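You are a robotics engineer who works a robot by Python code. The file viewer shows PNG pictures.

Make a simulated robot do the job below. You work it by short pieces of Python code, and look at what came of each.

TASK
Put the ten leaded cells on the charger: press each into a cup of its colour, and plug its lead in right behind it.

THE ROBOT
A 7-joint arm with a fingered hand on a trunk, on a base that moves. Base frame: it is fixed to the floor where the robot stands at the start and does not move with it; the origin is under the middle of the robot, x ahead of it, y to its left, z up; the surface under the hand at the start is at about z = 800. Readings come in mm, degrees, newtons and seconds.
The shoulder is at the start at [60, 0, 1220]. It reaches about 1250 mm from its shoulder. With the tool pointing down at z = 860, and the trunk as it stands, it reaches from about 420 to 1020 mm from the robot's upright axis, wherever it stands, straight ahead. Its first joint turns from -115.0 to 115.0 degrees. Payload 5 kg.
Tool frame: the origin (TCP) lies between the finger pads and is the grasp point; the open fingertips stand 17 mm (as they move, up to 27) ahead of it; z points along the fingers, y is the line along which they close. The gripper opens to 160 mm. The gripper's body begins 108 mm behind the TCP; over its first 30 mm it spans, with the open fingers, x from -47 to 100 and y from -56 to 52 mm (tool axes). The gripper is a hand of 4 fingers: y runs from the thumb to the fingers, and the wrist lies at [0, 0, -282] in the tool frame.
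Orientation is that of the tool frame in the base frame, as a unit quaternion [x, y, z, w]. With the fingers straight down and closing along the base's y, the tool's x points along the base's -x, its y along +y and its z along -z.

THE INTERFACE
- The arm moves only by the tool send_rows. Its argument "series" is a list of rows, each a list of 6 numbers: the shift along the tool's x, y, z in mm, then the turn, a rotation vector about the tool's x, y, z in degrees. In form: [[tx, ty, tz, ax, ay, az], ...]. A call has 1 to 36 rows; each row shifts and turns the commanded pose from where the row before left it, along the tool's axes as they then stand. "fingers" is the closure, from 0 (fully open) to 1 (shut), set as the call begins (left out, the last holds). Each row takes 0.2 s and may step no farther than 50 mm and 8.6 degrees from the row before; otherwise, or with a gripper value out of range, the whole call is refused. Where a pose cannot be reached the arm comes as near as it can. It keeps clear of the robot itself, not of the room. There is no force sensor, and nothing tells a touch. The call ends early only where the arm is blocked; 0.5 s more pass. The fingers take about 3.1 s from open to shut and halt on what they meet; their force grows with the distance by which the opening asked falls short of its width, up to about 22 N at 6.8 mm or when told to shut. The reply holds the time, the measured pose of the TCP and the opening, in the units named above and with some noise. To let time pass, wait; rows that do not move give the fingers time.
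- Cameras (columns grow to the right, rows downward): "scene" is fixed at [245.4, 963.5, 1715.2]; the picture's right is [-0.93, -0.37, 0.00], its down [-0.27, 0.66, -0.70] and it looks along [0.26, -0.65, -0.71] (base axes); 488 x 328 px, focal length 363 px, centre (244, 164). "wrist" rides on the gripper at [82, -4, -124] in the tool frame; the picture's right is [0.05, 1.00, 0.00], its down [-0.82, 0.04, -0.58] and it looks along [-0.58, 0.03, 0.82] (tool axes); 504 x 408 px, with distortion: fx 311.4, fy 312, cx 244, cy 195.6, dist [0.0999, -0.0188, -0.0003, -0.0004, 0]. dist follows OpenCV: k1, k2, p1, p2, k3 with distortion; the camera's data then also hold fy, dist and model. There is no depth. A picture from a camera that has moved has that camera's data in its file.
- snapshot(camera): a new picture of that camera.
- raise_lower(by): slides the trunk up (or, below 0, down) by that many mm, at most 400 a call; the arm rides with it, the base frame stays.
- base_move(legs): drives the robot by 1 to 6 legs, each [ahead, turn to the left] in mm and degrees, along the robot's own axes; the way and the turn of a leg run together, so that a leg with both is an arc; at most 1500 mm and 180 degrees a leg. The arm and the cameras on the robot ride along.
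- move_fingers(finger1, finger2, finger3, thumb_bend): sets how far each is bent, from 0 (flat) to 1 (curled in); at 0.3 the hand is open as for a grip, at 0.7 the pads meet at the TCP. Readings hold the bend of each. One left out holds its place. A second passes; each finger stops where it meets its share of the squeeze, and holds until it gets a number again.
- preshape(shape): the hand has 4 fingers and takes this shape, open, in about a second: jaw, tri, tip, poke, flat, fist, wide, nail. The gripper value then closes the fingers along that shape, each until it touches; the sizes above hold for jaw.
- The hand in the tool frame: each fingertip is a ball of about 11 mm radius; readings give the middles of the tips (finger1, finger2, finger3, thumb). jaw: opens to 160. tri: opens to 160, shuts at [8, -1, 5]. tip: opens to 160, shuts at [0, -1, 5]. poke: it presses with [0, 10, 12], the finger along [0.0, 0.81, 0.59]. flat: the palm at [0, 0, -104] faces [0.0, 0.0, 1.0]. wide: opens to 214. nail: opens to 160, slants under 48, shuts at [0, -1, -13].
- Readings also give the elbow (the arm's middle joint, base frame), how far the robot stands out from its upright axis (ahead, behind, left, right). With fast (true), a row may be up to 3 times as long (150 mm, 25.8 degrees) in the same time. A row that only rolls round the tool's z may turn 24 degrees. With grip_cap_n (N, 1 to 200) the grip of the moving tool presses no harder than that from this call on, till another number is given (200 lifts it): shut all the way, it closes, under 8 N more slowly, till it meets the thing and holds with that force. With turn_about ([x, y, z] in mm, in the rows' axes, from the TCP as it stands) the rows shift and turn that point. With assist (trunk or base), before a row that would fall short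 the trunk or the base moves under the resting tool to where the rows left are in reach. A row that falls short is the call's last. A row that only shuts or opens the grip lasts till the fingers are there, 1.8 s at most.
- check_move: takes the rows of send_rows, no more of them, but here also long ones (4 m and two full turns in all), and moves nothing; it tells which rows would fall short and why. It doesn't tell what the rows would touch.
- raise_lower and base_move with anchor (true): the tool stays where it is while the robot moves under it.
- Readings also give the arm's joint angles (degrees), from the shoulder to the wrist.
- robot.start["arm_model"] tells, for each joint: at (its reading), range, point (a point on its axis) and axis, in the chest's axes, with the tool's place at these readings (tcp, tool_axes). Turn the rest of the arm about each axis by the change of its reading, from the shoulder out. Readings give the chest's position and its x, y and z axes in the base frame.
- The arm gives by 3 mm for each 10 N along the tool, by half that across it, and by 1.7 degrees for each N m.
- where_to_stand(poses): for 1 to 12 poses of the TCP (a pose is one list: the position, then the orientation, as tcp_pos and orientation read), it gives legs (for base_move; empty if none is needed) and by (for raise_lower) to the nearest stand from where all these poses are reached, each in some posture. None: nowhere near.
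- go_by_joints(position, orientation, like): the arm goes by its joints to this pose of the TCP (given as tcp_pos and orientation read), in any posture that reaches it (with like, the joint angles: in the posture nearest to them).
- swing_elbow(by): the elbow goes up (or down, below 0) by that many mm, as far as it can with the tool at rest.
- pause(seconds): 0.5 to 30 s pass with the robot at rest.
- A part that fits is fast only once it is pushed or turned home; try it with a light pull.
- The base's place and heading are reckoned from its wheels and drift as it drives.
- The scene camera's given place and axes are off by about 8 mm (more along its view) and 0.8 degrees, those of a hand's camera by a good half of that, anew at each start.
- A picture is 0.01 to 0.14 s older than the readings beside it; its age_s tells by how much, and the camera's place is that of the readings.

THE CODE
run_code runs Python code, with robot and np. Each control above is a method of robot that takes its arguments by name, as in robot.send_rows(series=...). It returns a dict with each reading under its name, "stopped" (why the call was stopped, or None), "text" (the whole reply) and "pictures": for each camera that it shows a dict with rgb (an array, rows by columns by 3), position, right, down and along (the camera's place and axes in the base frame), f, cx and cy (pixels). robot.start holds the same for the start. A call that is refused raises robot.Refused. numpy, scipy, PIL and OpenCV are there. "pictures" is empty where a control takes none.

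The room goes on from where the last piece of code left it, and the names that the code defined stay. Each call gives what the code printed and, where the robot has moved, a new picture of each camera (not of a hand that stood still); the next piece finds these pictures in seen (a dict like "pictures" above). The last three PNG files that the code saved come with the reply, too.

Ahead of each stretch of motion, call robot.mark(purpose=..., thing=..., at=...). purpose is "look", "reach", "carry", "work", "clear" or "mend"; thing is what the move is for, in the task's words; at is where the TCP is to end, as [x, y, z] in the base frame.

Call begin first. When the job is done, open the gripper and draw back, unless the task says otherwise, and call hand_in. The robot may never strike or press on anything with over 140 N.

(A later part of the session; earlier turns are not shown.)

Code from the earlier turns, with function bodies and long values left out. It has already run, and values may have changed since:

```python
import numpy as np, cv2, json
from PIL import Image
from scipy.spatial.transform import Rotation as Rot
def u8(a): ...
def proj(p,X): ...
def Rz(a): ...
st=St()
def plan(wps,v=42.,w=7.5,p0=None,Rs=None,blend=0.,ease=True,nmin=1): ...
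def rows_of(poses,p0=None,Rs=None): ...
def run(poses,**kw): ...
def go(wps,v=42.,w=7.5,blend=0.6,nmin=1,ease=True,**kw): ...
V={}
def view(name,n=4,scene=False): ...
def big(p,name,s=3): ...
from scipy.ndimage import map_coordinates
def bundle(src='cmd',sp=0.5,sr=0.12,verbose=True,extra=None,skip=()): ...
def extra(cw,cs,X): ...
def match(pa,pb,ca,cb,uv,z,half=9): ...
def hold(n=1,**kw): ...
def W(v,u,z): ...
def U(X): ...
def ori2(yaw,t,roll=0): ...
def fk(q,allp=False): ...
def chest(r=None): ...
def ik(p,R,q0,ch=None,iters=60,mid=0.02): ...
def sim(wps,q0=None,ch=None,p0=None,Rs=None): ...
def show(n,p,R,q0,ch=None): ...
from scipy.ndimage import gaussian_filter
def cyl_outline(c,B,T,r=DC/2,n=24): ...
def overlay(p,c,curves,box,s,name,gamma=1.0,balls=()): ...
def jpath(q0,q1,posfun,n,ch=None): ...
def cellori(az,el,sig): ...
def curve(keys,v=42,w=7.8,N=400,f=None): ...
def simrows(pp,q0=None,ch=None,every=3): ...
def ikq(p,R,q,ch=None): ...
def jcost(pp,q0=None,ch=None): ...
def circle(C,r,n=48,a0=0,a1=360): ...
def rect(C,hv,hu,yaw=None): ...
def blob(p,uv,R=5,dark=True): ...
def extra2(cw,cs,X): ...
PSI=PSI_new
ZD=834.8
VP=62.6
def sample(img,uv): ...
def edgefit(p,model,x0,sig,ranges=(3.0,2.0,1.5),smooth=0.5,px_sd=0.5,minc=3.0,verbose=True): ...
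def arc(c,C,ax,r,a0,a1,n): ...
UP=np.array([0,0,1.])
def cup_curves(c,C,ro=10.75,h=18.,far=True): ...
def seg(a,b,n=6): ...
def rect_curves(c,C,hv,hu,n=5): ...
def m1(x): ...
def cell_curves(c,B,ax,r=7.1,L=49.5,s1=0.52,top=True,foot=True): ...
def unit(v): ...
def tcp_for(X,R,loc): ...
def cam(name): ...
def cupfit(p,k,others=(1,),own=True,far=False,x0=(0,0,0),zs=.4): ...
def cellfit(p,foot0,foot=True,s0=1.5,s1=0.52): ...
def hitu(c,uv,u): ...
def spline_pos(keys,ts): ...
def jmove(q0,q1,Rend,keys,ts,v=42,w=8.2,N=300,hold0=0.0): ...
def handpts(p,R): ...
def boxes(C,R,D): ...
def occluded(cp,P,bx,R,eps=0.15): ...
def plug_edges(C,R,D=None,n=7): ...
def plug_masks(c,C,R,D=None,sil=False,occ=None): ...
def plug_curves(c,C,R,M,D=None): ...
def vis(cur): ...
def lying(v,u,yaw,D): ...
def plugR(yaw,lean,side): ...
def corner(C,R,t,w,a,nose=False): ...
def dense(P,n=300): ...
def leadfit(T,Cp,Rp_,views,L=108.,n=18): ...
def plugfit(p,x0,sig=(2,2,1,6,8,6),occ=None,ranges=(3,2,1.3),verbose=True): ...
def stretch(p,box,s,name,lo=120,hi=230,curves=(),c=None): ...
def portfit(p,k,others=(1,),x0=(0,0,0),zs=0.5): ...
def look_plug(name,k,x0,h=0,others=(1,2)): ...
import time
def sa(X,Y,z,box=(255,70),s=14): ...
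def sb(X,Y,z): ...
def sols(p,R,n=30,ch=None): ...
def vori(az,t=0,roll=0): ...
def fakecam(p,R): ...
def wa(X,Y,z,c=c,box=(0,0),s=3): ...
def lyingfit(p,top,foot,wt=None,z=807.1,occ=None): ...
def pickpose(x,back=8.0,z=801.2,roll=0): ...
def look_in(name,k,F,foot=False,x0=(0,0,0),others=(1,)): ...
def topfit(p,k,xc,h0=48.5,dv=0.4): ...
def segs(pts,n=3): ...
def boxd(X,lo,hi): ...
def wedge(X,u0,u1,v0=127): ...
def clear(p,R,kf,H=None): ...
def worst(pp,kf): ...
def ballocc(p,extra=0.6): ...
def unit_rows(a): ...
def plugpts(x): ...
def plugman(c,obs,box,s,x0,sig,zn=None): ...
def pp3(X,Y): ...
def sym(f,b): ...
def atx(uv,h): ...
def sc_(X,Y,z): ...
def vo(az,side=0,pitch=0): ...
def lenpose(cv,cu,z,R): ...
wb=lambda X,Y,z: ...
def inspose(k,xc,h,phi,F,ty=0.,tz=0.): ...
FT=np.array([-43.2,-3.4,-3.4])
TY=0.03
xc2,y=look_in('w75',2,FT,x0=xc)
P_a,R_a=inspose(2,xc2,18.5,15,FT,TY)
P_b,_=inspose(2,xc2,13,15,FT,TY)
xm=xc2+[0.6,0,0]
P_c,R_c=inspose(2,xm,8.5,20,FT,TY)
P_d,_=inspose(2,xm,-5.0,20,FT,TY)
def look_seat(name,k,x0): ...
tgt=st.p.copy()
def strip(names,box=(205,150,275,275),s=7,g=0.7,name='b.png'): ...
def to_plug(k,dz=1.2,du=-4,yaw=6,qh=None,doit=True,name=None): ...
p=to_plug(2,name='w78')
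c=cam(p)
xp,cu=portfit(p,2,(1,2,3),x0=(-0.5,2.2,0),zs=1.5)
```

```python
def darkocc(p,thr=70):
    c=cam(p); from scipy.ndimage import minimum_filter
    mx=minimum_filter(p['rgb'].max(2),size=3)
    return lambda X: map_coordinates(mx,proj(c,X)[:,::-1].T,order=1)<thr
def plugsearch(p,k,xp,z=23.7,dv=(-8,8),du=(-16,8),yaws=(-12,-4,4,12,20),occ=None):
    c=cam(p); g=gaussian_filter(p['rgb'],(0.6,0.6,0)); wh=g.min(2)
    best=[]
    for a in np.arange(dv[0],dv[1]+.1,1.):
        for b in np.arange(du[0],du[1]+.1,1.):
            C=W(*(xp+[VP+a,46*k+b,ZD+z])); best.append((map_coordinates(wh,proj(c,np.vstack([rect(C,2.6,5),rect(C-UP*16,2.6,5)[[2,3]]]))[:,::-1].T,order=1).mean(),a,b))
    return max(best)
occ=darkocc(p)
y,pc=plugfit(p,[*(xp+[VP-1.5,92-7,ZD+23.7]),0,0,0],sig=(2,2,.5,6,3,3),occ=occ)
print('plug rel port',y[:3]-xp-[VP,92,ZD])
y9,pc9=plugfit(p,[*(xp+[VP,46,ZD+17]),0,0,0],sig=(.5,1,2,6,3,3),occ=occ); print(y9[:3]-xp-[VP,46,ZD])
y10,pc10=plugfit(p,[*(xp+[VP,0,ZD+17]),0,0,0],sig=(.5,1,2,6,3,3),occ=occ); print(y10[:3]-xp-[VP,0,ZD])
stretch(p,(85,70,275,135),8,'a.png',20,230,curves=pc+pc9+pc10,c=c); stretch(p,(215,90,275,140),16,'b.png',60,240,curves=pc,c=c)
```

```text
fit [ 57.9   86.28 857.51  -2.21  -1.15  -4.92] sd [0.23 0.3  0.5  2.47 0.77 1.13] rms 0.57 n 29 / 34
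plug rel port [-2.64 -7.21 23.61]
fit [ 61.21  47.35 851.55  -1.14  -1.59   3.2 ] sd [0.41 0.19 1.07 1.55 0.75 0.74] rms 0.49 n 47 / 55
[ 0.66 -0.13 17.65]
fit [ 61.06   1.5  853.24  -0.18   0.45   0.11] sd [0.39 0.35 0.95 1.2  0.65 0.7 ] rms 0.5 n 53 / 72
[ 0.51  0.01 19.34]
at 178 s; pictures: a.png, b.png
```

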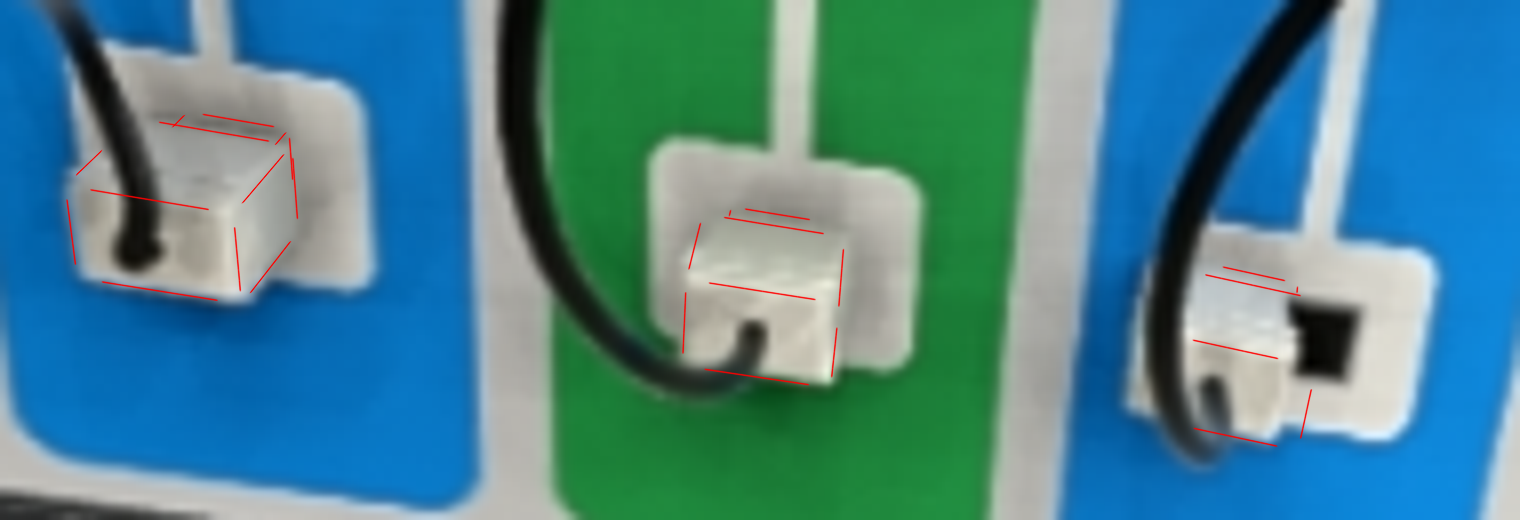

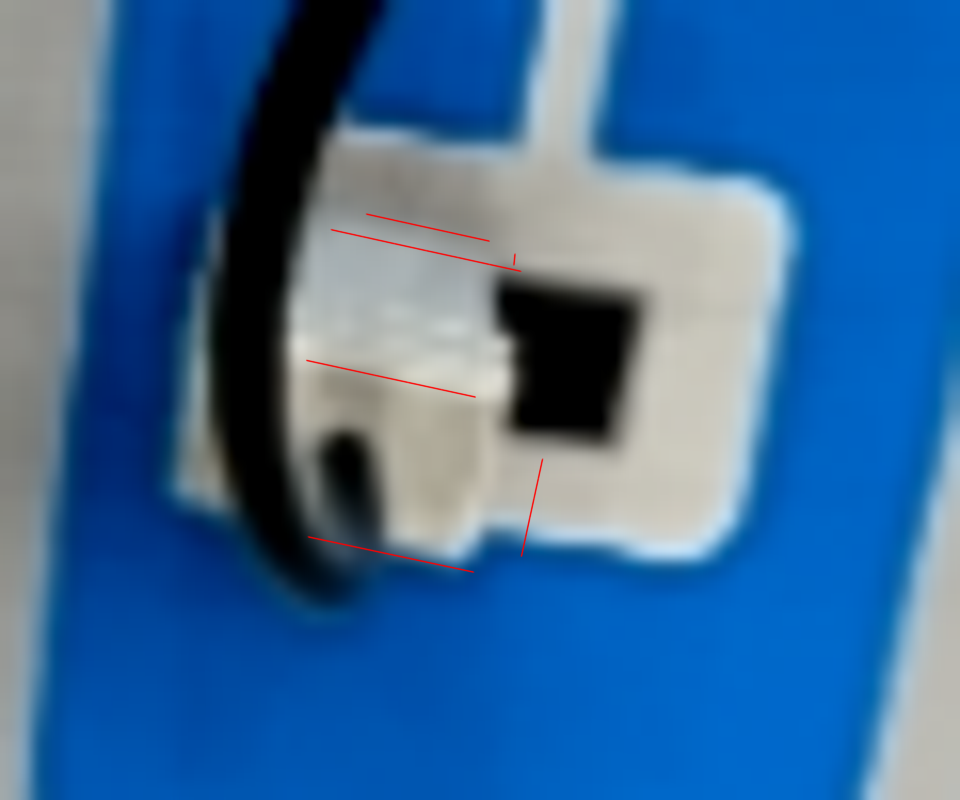

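```python
def plugpts(x):
    R=plugR(*x[3:]); C=W(*x[:3]); f=R[:,0]; a=R[:,2]; w=R[:,1]
    return {'nose':C+a*23.7+f*2.5,'sh':C+a*17+f*3.6,'tf':C+f*3.6,'tb':C-f*3.6,'lead':C,'noseR':C+a*23.7+f*2.5+w*4,'shR':C+a*17+f*3.6+w*6,
            'noseL':C+a*23.7+f*2.5-w*4,'shL':C+a*17+f*3.6-w*6,'nc':C+a*23.7,'tbL':C-f*3.6-w*6,'tbR':C-f*3.6+w*6,'tfL':C+f*3.6-w*6,'tfR':C+f*3.6+w*6}
y=plugman(c,{'lead':(345,450),'tbL':(172,497),'tbR':(468,562),'tfR':(505,403),'shR':(495,262)},(215,90),16,[*(xp+[VP-3,92-9,ZD+23.7]),-3,0,0],(3,3,.5,6,3,3))
print('rel port',y[:3]-xp-[VP,92,ZD])
p5=V['w55']; c5=cam(p5); xp55,_=portfit(p5,1,(1,2,3),x0=(-0.5,2.6,0.4),zs=1.5)
ya,pca=plugfit(p5,[*(xp55+[VP,0,ZD+17]),0,0,0],sig=(.5,1,2,6,3,3),occ=darkocc(p5)); print(ya[:3]-xp55-[VP,0,ZD])
stretch(p5,(160,90,210,135),14,'a.png',60,240); stretch(p,(85,70,135,115),14,'b.png',60,240)
```

```text
[ 57.41  84.19 857.62  -5.02  -0.84  -1.39] [-0.5 -0.1  1.2  0.2 -0.9  0.6  0.2 -0.5 -0.1 -0.2 -0.  -0.1  0.1 -0.3 -0.3 -0.5]
rel port [-3.13 -9.3  23.73]
fit [-0.54  2.66  0.45] sd [0.14 0.15 0.31] rms 0.35 n 118 / 120
fit [ 61.43   2.38 853.2    3.34  -2.53  -2.  ] sd [0.43 0.31 1.08 2.48 0.9  1.13] rms 0.62 n 34 / 53
[-0.63 -0.28 17.95]
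at 178 s; pictures: a.png, b.png
```

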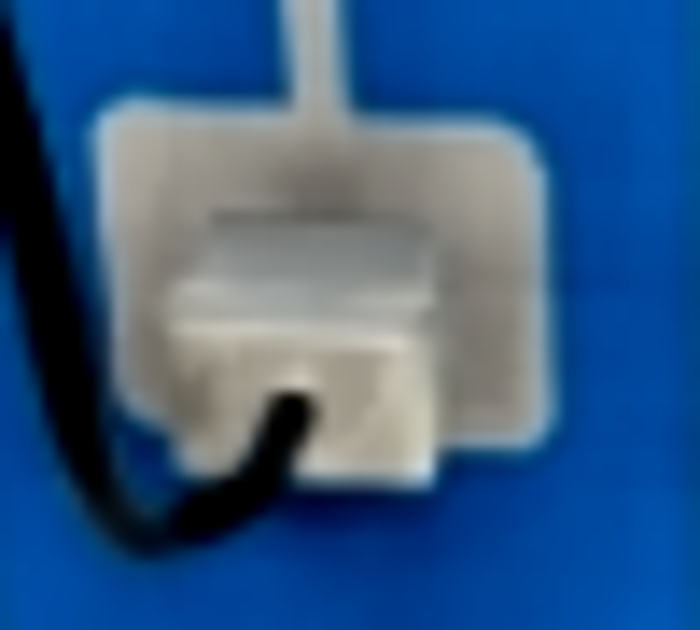

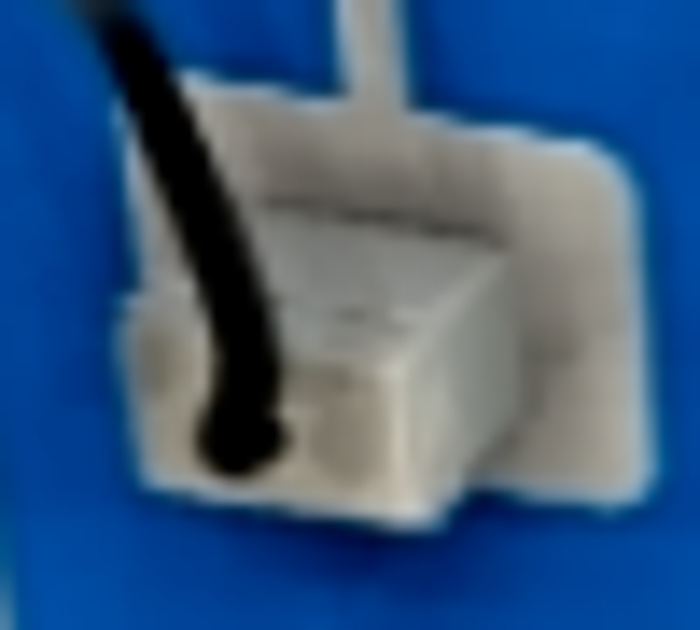

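```python
def down_to_plug(y,yaw,name,k,xp,gx=2.5):
    top=W(*y[:3]); G=np.array([gx,-2.2,-4.8])
    Rp=plugR(yaw,0,-2); Ra=plugR(max(yaw,0)+10,0,-2)
    P1=tcp_for(top+UP*45,Ra,G+[1,1,0]); P2=tcp_for(top+UP*17,plugR(max(yaw,0)+8,0,-2),G+[.5,.5,0]); P3=tcp_for(top+UP*3,Rp,G)
    pp=plan([(P1,Ra,25),(P2,plugR(max(yaw,0)+8,0,-2),20)],w=5,blend=0.6)
    run(pp)
    run([(P2+(P3-P2)*t,plugR(yaw+(max(yaw,0)+8-yaw)*(1-t),0,-2)) for t in (.35,.7,1.)],fingers=0.93); time.sleep(0.4)
    p=view(name,n=8); c=cam(p); print(st.last['fingertips'])
    xq,cu=portfit(p,k,(1,2),x0=xp,zs=1.5)
    y2=np.r_[y[:3]+xq-xp,y[3:]]
    Cq,Rq=W(*y2[:3]),plugR(*y2[3:]); pc=vis(plug_curves(c,Cq,Rq,plug_masks(c,Cq,Rq,occ=ballocc(p))))
    stretch(p,(215,145,275,205),16,'b.png',30,230,curves=pc+[rect(W(*(xq+[VP,46*k,ZD])),3.3,4.85)],c=c); stretch(p,(215,145,275,205),16,'a.png',30,230)
    print('top in tool',st.R.T@(Cq-st.p)); return xq,y2
xq,y2=down_to_plug(y,-1,'w79',2,xp)
```

```text
t 178.9 stop None tcp [712.5 330.1 869.6] err [-0.14 -1.4  -0.28] rot err [ 0.03 -0.17 -0.11] w 22.5 J [-10.0, 54.3, 23.7, 92.2, -29.1, 38.3, -32.4]
t 180.0 stop None tcp [713.5 330.9 857.3] err [ 1.   -0.71  1.4 ] rot err [ 0.12 -0.15  0.02] w 12.9 J [-11.9, 54.7, 20.9, 92.1, -26.9, 36.7, -24.7]
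[[29.2, 121.3, -12.3], [0.4, 13.8, -13.2], [-30.4, 121.5, -12.1], [-0.1, -18.6, -14.7]]
fit [-1.24  1.22 -0.72] sd [0.19 0.18 0.3 ] rms 0.45 n 76 / 80
top in tool [ 1.69 -2.55 -2.  ]
at 180 s; pictures: scene, wrist, b.png, a.png
```

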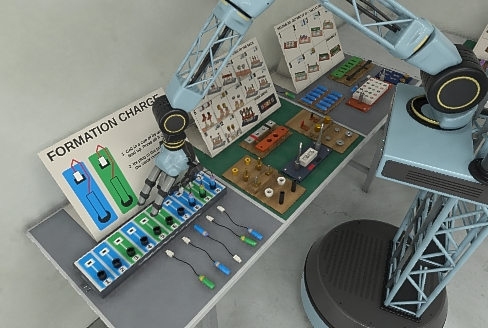

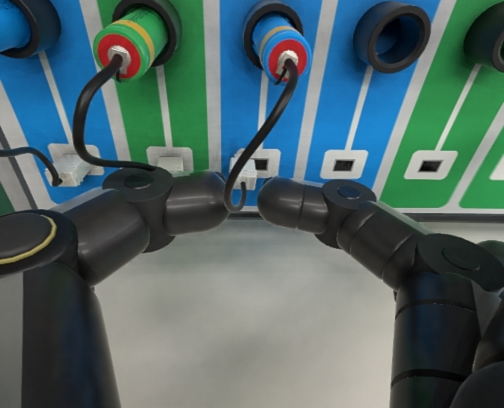

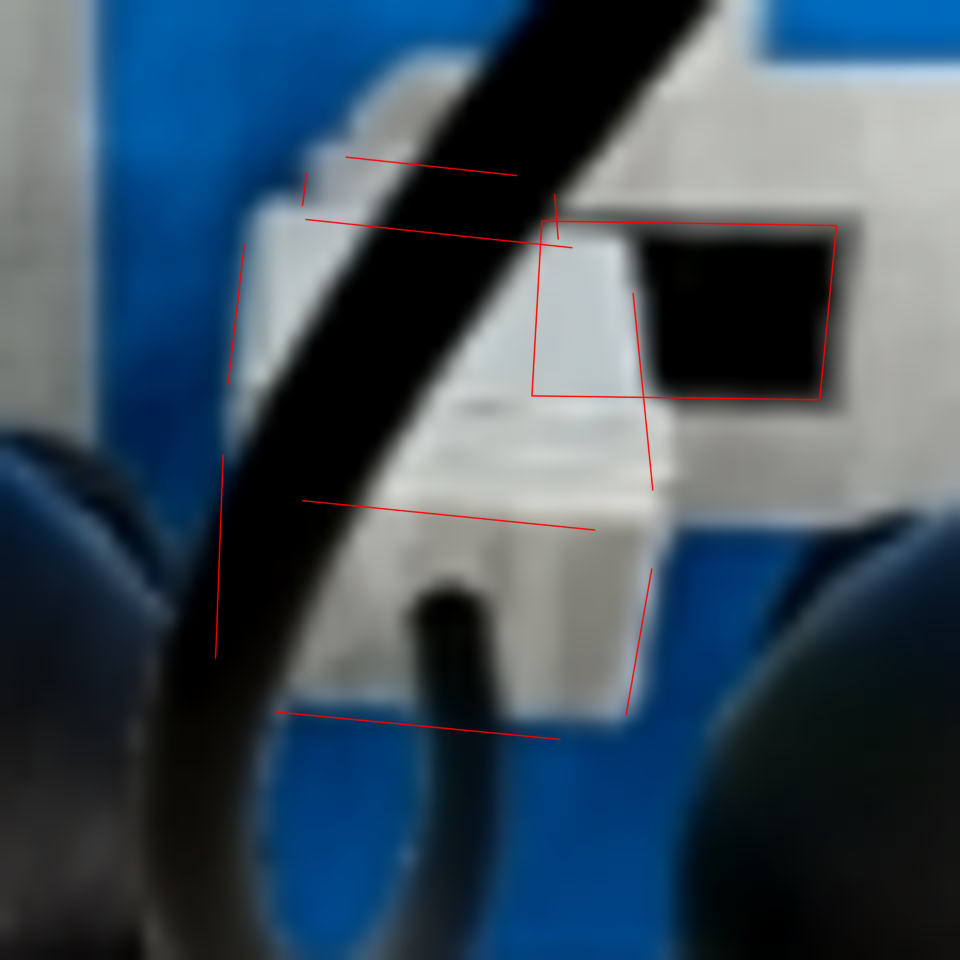

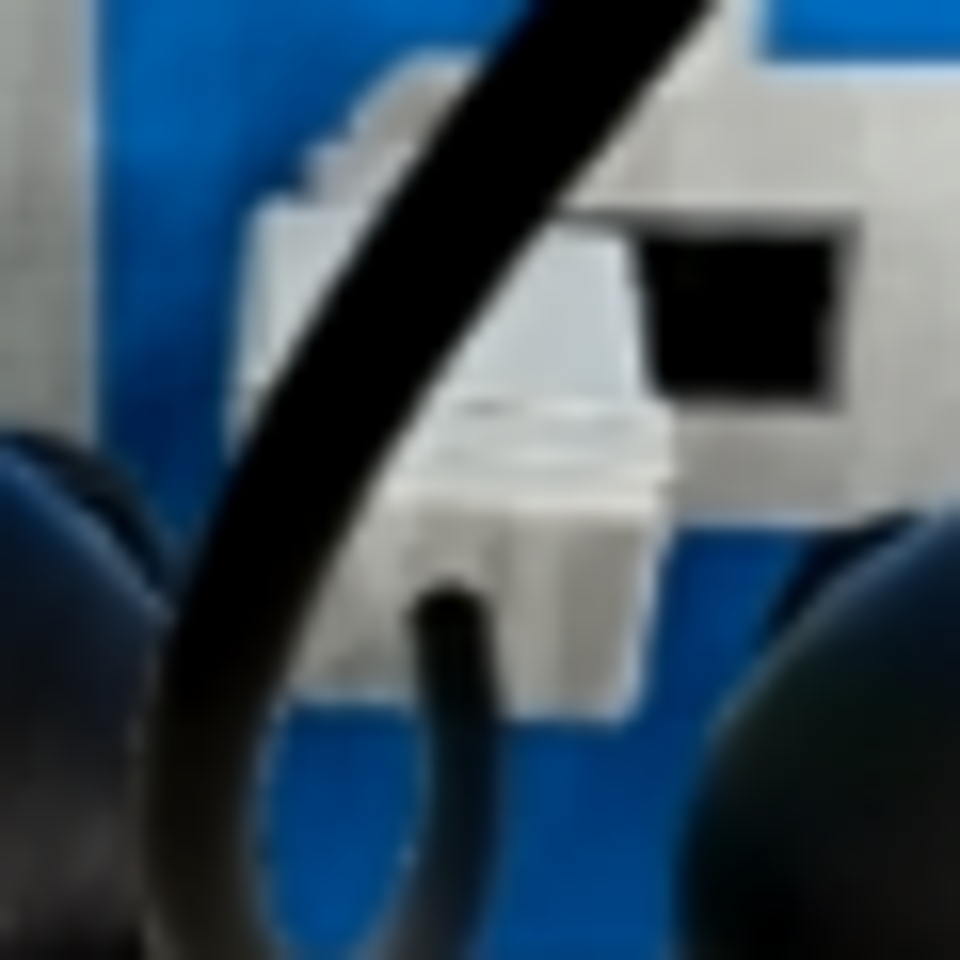

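```python
run([(st.p-UP*2.8,st.R)])
hold(1,fingers=1.0,grip_cap_n=5); time.sleep(0.2)
def look_grip(name,k,xq,y2,dz=0):
    p=view(name,n=8); c=cam(p); print(st.last['fingertips'])
    xr,cu=portfit(p,k,(1,2),x0=xq,zs=1.5)
    y3=np.r_[y2[:3]+xr-xq,y2[3:]]
    Cq,Rq=W(*y3[:3]),plugR(*y3[3:]); pc=vis(plug_curves(c,Cq,Rq,plug_masks(c,Cq,Rq,occ=ballocc(p))))
    stretch(p,(215,145,275,205),16,'b.png',30,230,curves=pc+[rect(W(*(xr+[VP,46*k+.35,ZD])),3.5,5.1)],c=c); stretch(p,(215,145,275,205),16,'a.png',30,230)
    return xr,y3
xr,y3=look_grip('w80',2,xq,y2)
```

```text
t 180.7 stop None tcp [714.5 330.4 853.8] err [ 2.   -1.21  0.7 ] rot err [ 0.21 -0.28  0.02] w 10.9 J [-11.9, 54.9, 20.8, 92.1, -27.0, 36.5, -24.8]
t 181.8 stop None tcp [714.7 330.4 853.6] err [ 2.2  -1.21  0.5 ] rot err [ 0.1  -0.26  0.02] w 4.2 J [-11.9, 54.9, 20.8, 92.1, -27.0, 36.5, -24.8]
[[30.7, 110.6, -2.7], [-0.2, 12.9, -12.2], [-30.1, 116.4, -8.8], [-0.1, -15.2, -14.0]]
fit [-1.66  1.81 -0.66] sd [0.17 0.18 0.28] rms 0.43 n 74 / 80
at 182 s; pictures: scene, wrist, b.png, a.png
```

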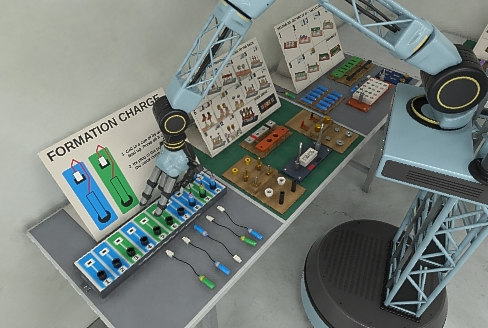

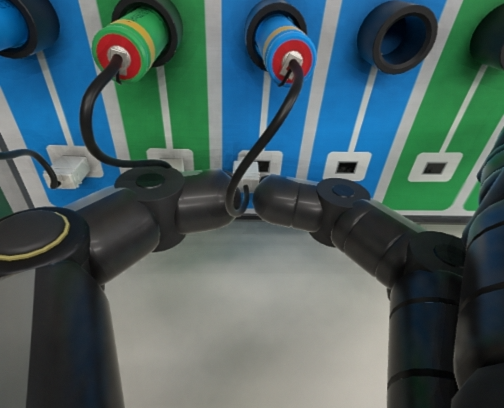

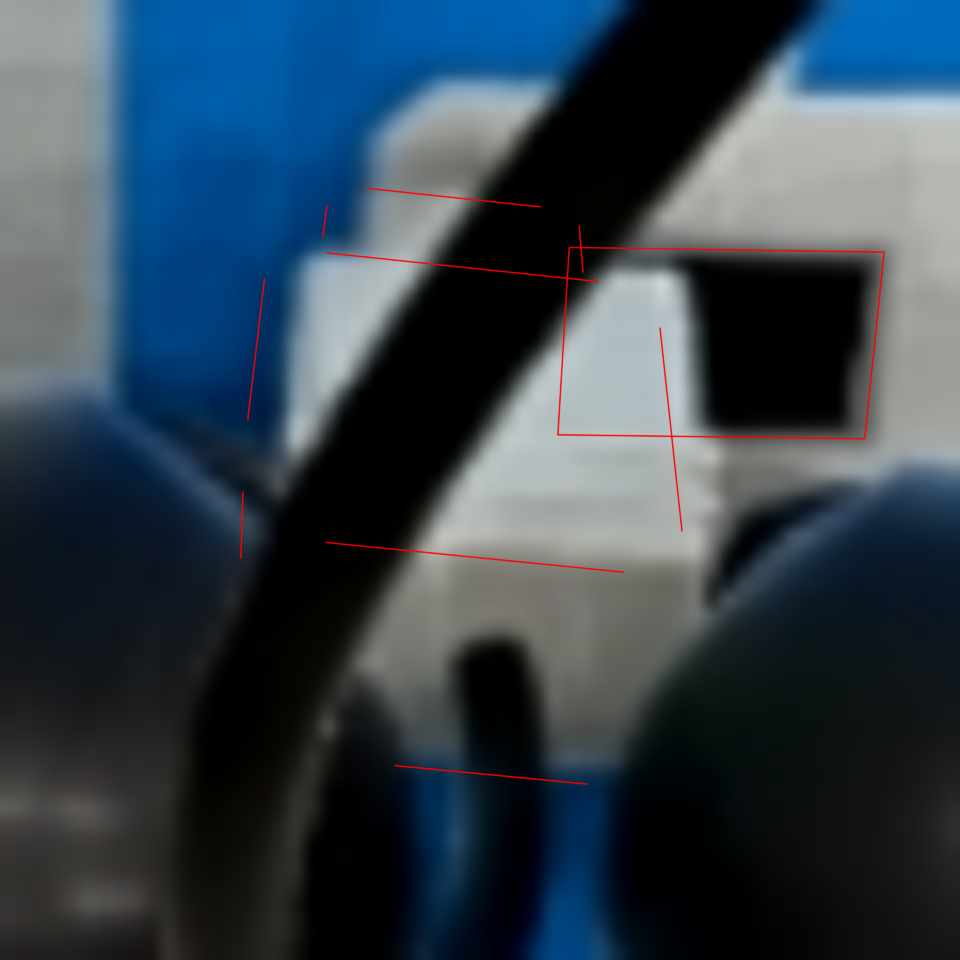

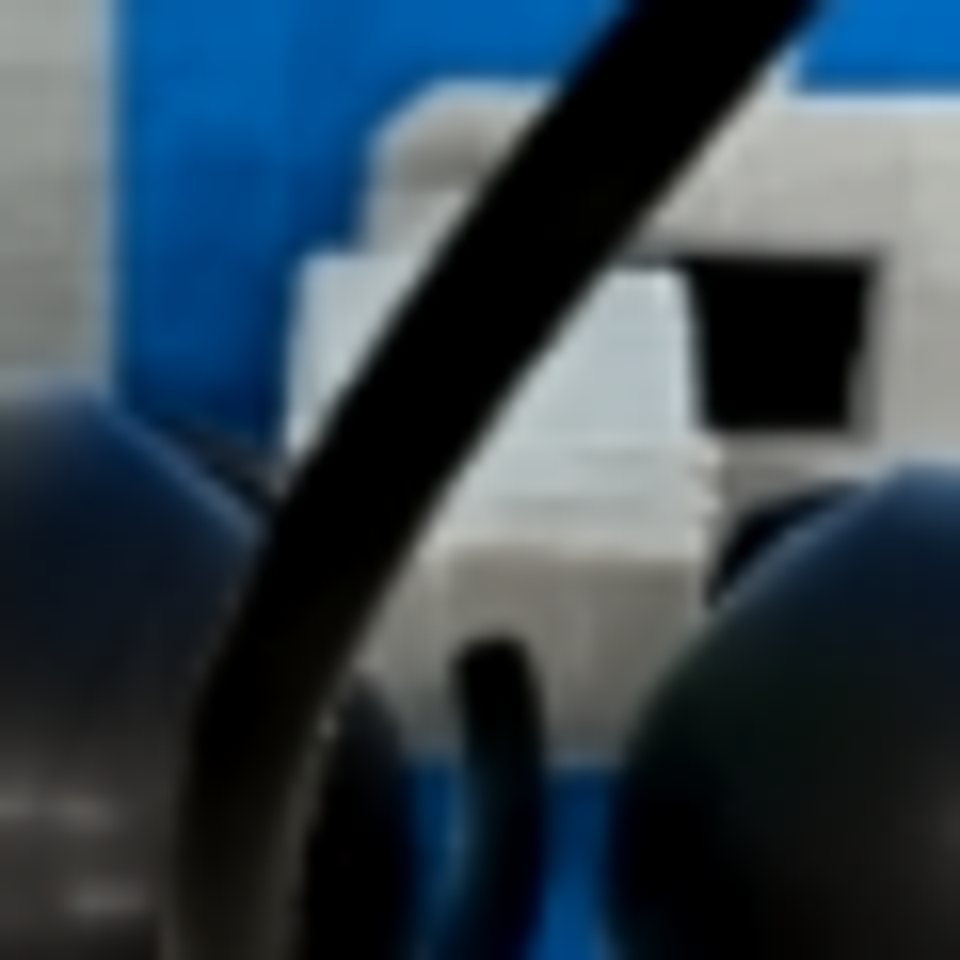

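```python
c=cam('w80')
y4=plugman(c,{'lead':(495,662),'shL':(303,253),'shR':(688,272),'tf':(None,553),'tb':(None,765),'noseL':(366,188)},(215,145),16,y3+[0,1,0,3,0,0],(2,2,.5,3,3,3))
def inhand(y4):
    Rq=plugR(*y4[3:]); Cq=W(*y4[:3]); return st.R.T@(Cq+Rq[:,2]*23.7-st.p),st.R.T@(Cq-st.p),st.R.T@Rq
Nl,Tl,Rl=inhand(y4); print('top',Tl,'nose',Nl,'nose rel port',U(st.p+st.R@Nl)-xr-[VP,92,ZD])
def over_port(k,xr,Nl,Tl,Rl,name,yawp=2.5,h=1.8):
    # hand pose that makes the plug upright (side -1 at most from the hand's -2)
    Rw=plugR(yawp,0,0)@Rl.T; e=Rot.from_matrix(Rz(-PSI)@Rw@np.diag([-1.,1,-1])).as_euler('ZYX',degrees=True); print('hand yaw,lean,-side',e)
    R2=plugR(e[0],np.clip(e[1],-4,3),-np.clip(e[2],1.5,3.5))
    Pn=tcp_for(W(*(xr+[VP,46*k+0.35,ZD+h])),R2,Nl)
    robot.mark(purpose='carry',thing='plug to port %d'%(10-k),at=[float(x) for x in Pn])
    d=Pn-st.p; d[2]=0; Pm=st.p+d*.15; Pm[2]=Pn[2]+0.8
    go([(Pm,st.R,3),(Pn+UP*.6,R2,5)],w=2.5,blend=0,ease=False); time.sleep(0.4)
    return look_nose(name,k,xr,Tl,Rl,Nl)
def look_nose(name,k,xr,Tl,Rl,Nl):
    p=view(name,n=8); c=cam(p)
    xs,cu=portfit(p,k,(1,2),x0=xr,zs=1.5); Cq,Rq=st.p+st.R@Tl,st.R@Rl
    stretch(p,(215,145,275,205),16,'b.png',30,230,curves=vis(plug_curves(c,Cq,Rq,plug_masks(c,Cq,Rq,occ=ballocc(p))))+[rect(W(*(xs+[VP,46*k+.35,ZD])),3.5,5.1)],c=c); stretch(p,(215,145,275,205),16,'a.png',30,230)
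    print('nose rel port',U(st.p+st.R@Nl)-xs-[VP,46*k+.35,ZD],st.last['fingertips']); return xs
xs=over_port(2,xr,Nl,Tl,Rl,'w81')
```

```text
[ 57.7   85.57 857.8   -1.25  -0.91  -2.04] [ 0.1 -0.1 -0.4 -0.   0.4  0.2 -0.1  0.2 -0.1 -0.1 -0.1  0.  -0.1  0.3 -0.  -0.2]
top [ 2.23 -0.81 -4.74] nose [ 1.85 -0.8  18.96] nose rel port [-2.84 -7.4  -0.02]
hand yaw,lean,-side [ 2.72  0.92 -0.04]
t 183.0 stop None tcp [718.4 336.4 856.2] err [ 0.43 -1.89  0.72] rot err [-0.01 -0.14  0.13] w 3.8 J [-11.3, 56.1, 22.4, 89.8, -27.3, 39.1, -28.6]
fit [-1.21  2.68  0.32] sd [0.18 0.18 0.31] rms 0.46 n 74 / 80
nose rel port [-0.45 -0.86  1.42] [[30.0, 106.2, -0.2], [-0.5, 13.0, -10.5], [-29.8, 107.2, -1.2], [-0.1, -15.2, -14.0]]
at 183 s; pictures: scene, wrist, b.png, a.png
```

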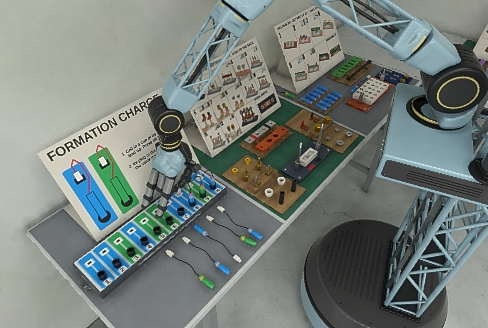

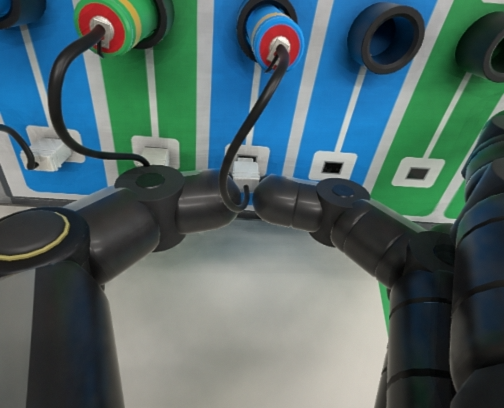

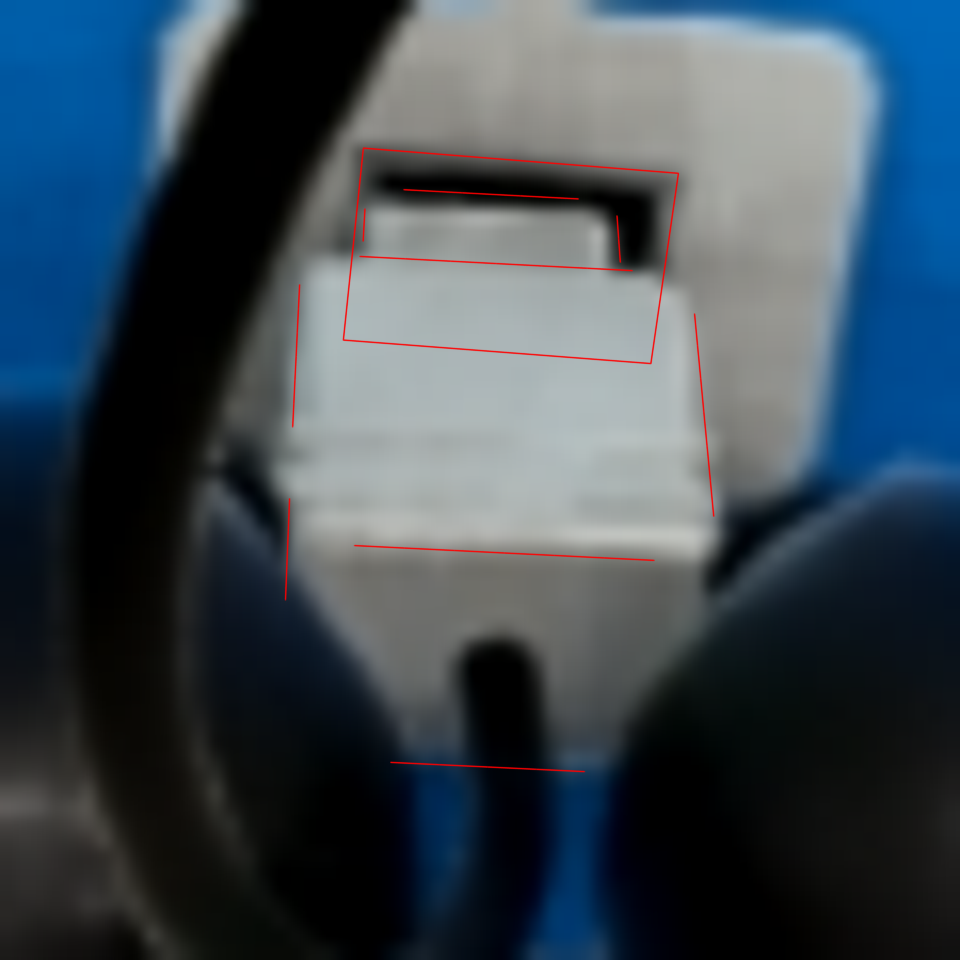

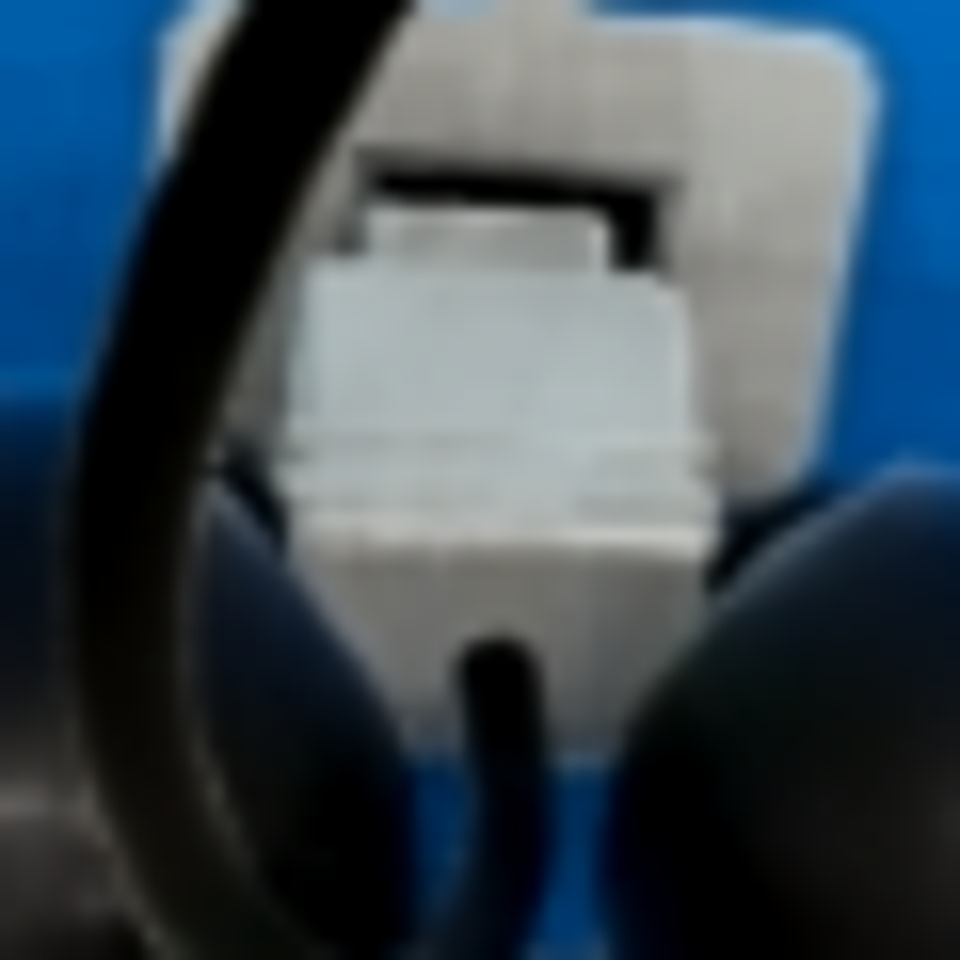

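```python
def press_plug(k,xs,Nl,d,h,name,over=4.6):
    N1=st.p+st.R@Nl+Rz(PSI)@np.array([d[0],d[1],0.]); R1=st.R.copy()
    e=Rot.from_matrix(Rz(-PSI)@R1@np.diag([-1.,1,-1])).as_euler('ZYX',degrees=True); R2=plugR(e[0],0,-2.6)
    G=Nl*0+[Nl[0],Nl[1],-4.7]; T1=N1+(st.R@(G-Nl))
    Pe=tcp_for(T1-UP*(h+6.7+0.9+over),R2,G)
    robot.mark(purpose='work',thing='press the plug into port %d'%(10-k),at=[float(x) for x in Pe])
    run([(tcp_for(N1-UP*z,R1,Nl),R1) for z in (0.3,h+1.0,h+3.5)])
    run(plan([(Pe,R2)],v=2.6,ease=False),fingers=1.0,grip_cap_n=12); time.sleep(0.4)
    return look_flush(name,k,xs+[0,0,-over])
def look_flush(name,k,x0):
    p=view(name,n=8); x,cu=portfit(p,k,(1,2),x0=x0,zs=2); print('true tcp z',st.p[2]-x[2],st.last['fingertips'])
    stretch(p,(215,145,275,205),16,'a.png',30,230); return x
xt=press_plug(2,xs,Nl,(0.0,0.9),1.4,'w82')
```

```text
t 183.8 stop None tcp [717.2 338.1 853.7] err [-1.05 -1.05  3.12] rot err [-0.01 -0.14  0.13] w 3.9 J [-11.5, 56.4, 22.3, 89.6, -27.3, 39.1, -28.4]
t 185.0 stop None tcp [718.9 337.9 847.8] err [ 0.55 -1.31  5.87] rot err [0.64 0.02 0.39] w 4.0 J [-11.8, 56.6, 21.8, 90.0, -27.7, 37.4, -27.9]
fit [-1.62  0.92 -3.25] sd [0.19 0.19 0.28] rms 0.55 n 66 / 80
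true tcp z 845.1826190738246 [[30.0, 106.2, -0.2], [-0.1, 13.5, -11.9], [-30.9, 102.6, 1.4], [-0.1, -15.2, -14.0]]
at 185 s; pictures: scene, wrist, a.png
```

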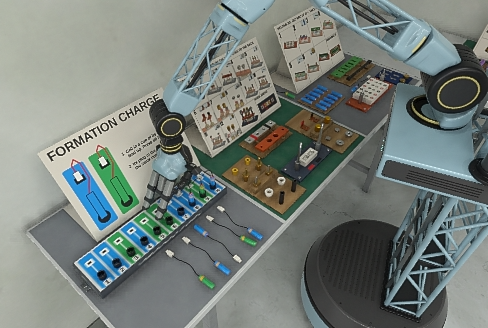

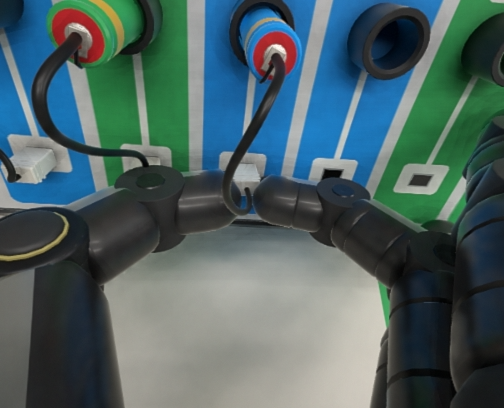

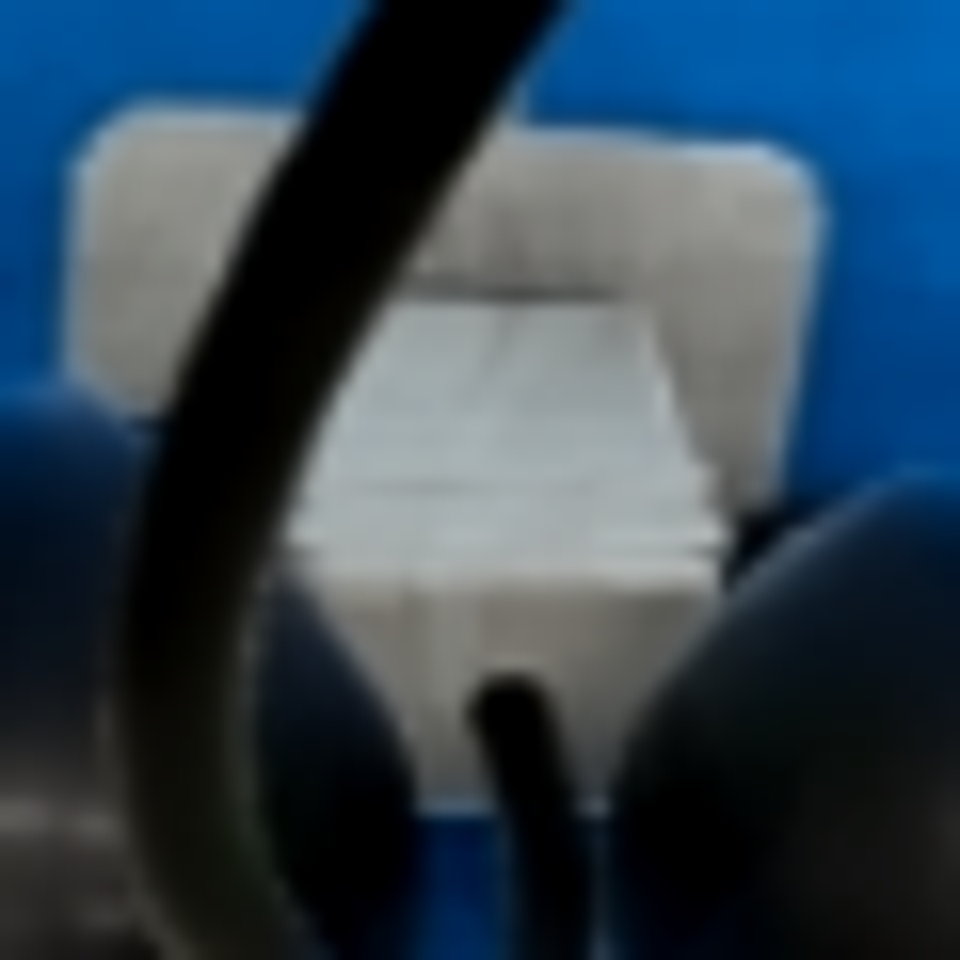

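```python
Pa=st.p+Rz(PSI)@np.array([0,-1.0,0])
run([(Pa-UP*1.5,st.R),(Pa-UP*3.0,st.R)],fingers=1.0,grip_cap_n=15); time.sleep(0.4)
xt=look_flush('w83',2,xt+[0,0,-2])
```

```text
t 185.5 stop None tcp [718.6 337.6 847.1] err [ 0.56 -0.66  8.17] rot err [0.64 0.02 0.39] w 3.9 J [-11.8, 56.7, 21.7, 90.1, -27.7, 37.2, -27.8]
fit [-1.6   0.22 -4.71] sd [0.18 0.19 0.27] rms 0.48 n 65 / 80
true tcp z 843.6421262288762 [[30.5, 104.5, 0.5], [-0.1, 13.5, -11.9], [-30.5, 106.4, -1.5], [-0.1, -15.2, -14.0]]
at 186 s; pictures: scene, wrist, a.png
```

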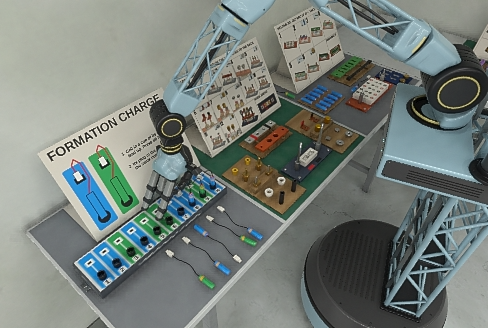

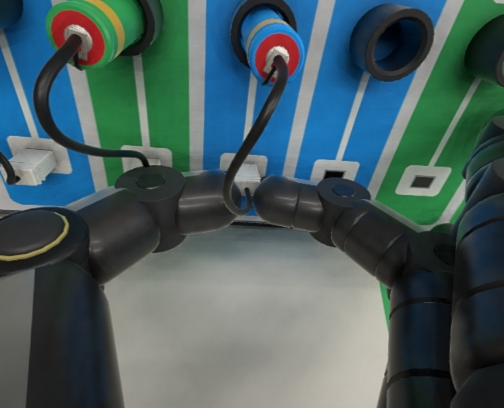

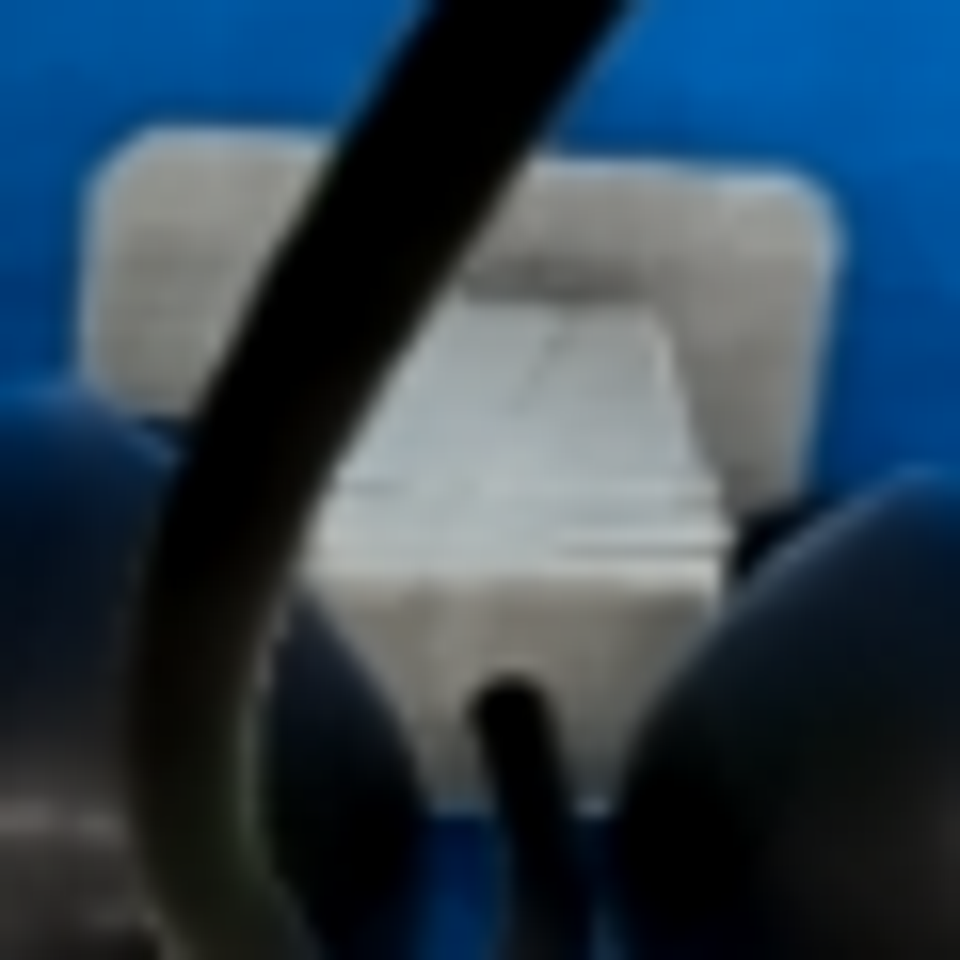

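```python
def pull_plug(k,z,name,x0):
    tgt=st.p.copy(); tgt[2]=z
    robot.mark(purpose='work',thing='light pull on the plug in port %d'%(10-k),at=[float(x) for x in tgt])
    go([(tgt,st.R)],v=4,ease=False); time.sleep(0.4)
    return look_flush(name,k,x0)
xu=pull_plug(2,849.0,'w84',xt+[0,0,6])
```

```text
t 186.5 stop None tcp [718.5 337.  847.9] err [ 0.46 -1.26 -1.1 ] rot err [0.54 0.15 0.39] w 2.7 J [-11.5, 56.3, 21.9, 90.4, -27.6, 37.4, -28.1]
fit [-1.97  1.51  2.16] sd [0.19 0.19 0.29] rms 0.5 n 70 / 80
true tcp z 846.840741178376 [[29.8, 102.6, 2.0], [0.1, 13.5, -10.7], [-30.5, 106.4, -1.5], [-0.1, -15.2, -14.0]]
at 187 s; pictures: scene, wrist, a.png
```

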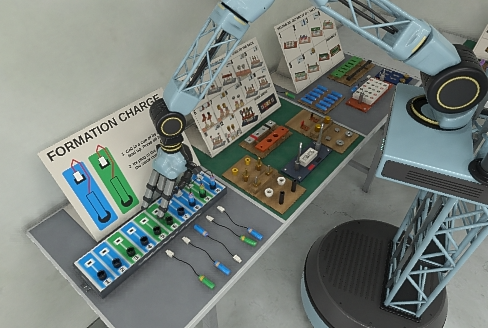

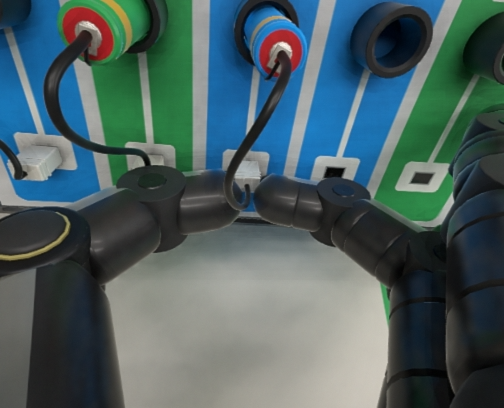

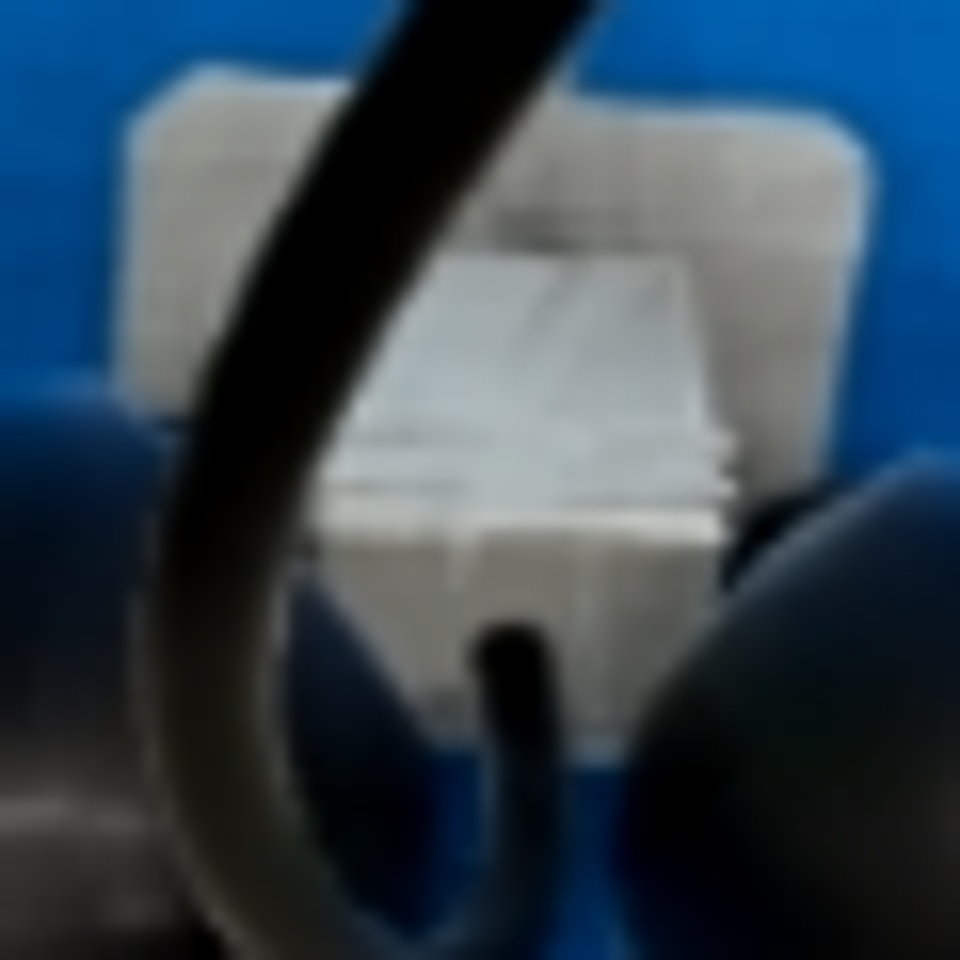

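```python
p_=U(st.p)
def vcurve(keys,**kw): return curve(keys,f=lambda a,b,c_: vo(a,b,c_),**kw)
keys=[[*p_,182.7,2.6,0],[p_[0]+2,p_[1],915,182,2.6,0],[35,20,990,168,3,0],[-10,-450,1025,85,3,0],[-48,-930,990,5,3,0],[-50,-992,925,-5,3,0]]
pp=vcurve(keys,v=46,w=8.2); cst,E,Q=jcost(pp); print(len(pp),E); print(np.round(Q[::4])); print(np.round(Q[-1])); print(worst(pp[3:],2)); print([np.round(U(a)).tolist() for a,_ in pp[:5]])
print(robot.check_move(series=rows_of(pp))['text'])
```

```text
28 0.0004198933115379376
[[-12.  56.  22.  90. -28.  37. -28.]
 [ -7.  41.  24. 101. -21.  40. -22.]
 [  1.  26.  17. 121. -13.  31.  -6.]
 [ 12.  18.   9. 133.  -6.  27.   1.]
 [ 26.  16.  -1. 136.   0.  26.   5.]
 [ 39.  20. -11. 130.   7.  28.   8.]
 [ 49.  31. -18. 115.  14.  34.  16.]
 [ 56.  46. -21. 100.  22.  36.  25.]]
[ 56.  46. -21. 100.  22.  36.  25.]
{'sign': (111, 4), 'b2': (106, 6), 'b3': (135, 14), 'leads': (64, 0), 'cups': (132, 0), 'deck': (147, 0), 'table': (127, 24), 'posts': (128, 10)}
[[64.0, 95.0, 867.0], [65.0, 95.0, 913.0], [56.0, 76.0, 953.0], [42.0, 43.0, 981.0], [31.0, 0.0, 994.0]]
every row is in reach
fingertips at the last pose, as now bent (base frame): [[260.0, -766.0, 930.0], [268.0, -672.0, 938.0], [203.0, -747.0, 933.0], [279.0, -646.0, 939.0]]
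at 187 s; pictures: scene, wrist
```

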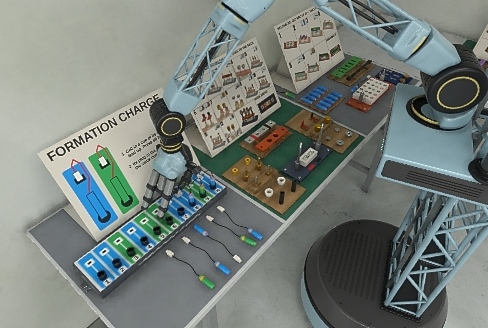

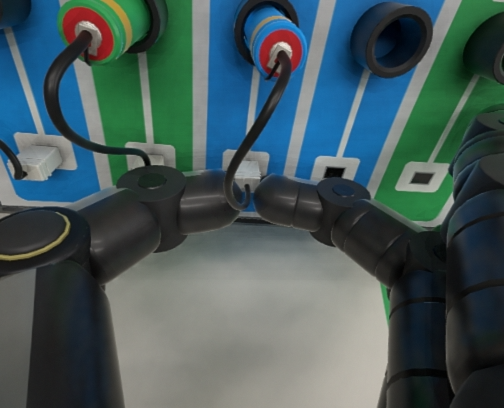

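```python
def leave_plug(k,name=None):
    p_=U(st.p); robot.mark(purpose='clear',thing='plug in port %d'%(10-k),at=[float(x) for x in W(p_[0]+2,p_[1]+2,915)])
    run([(st.p.copy(),st.R)]*4,fingers=0.86,grip_cap_n=5); assert st.last['width']>18,st.last['width']
    if name: view(name,n=6)
keys[1][1]+=2
pp=vcurve(keys,v=45,w=8.2)
leave_plug(2,'w85')
robot.mark(purpose='reach',thing='plug of the blue cell beside the block',at=[float(x) for x in W(-50,-995,802)])
run(pp); time.sleep(0.5)
p=view('w86',n=10,scene=True); big(p,'a.png',3)
```

```text
t 188.4 stop None tcp [718.  335.4 851. ] err [-0.04 -2.86  2.  ] rot err [0.54 0.16 0.26] w 23.4 J [-11.5, 56.2, 21.9, 90.4, -27.6, 37.5, -28.1]
t 194.8 stop None tcp [ 273.3 -661.8  927.6] err [ 0.18 -2.33  2.6 ] rot err [ 0.19 -0.01  0.12] w 22.8 J [56.4, 45.4, -20.5, 99.8, 21.5, 36.4, 24.9]
at 195 s; pictures: scene, wrist, a.png
```

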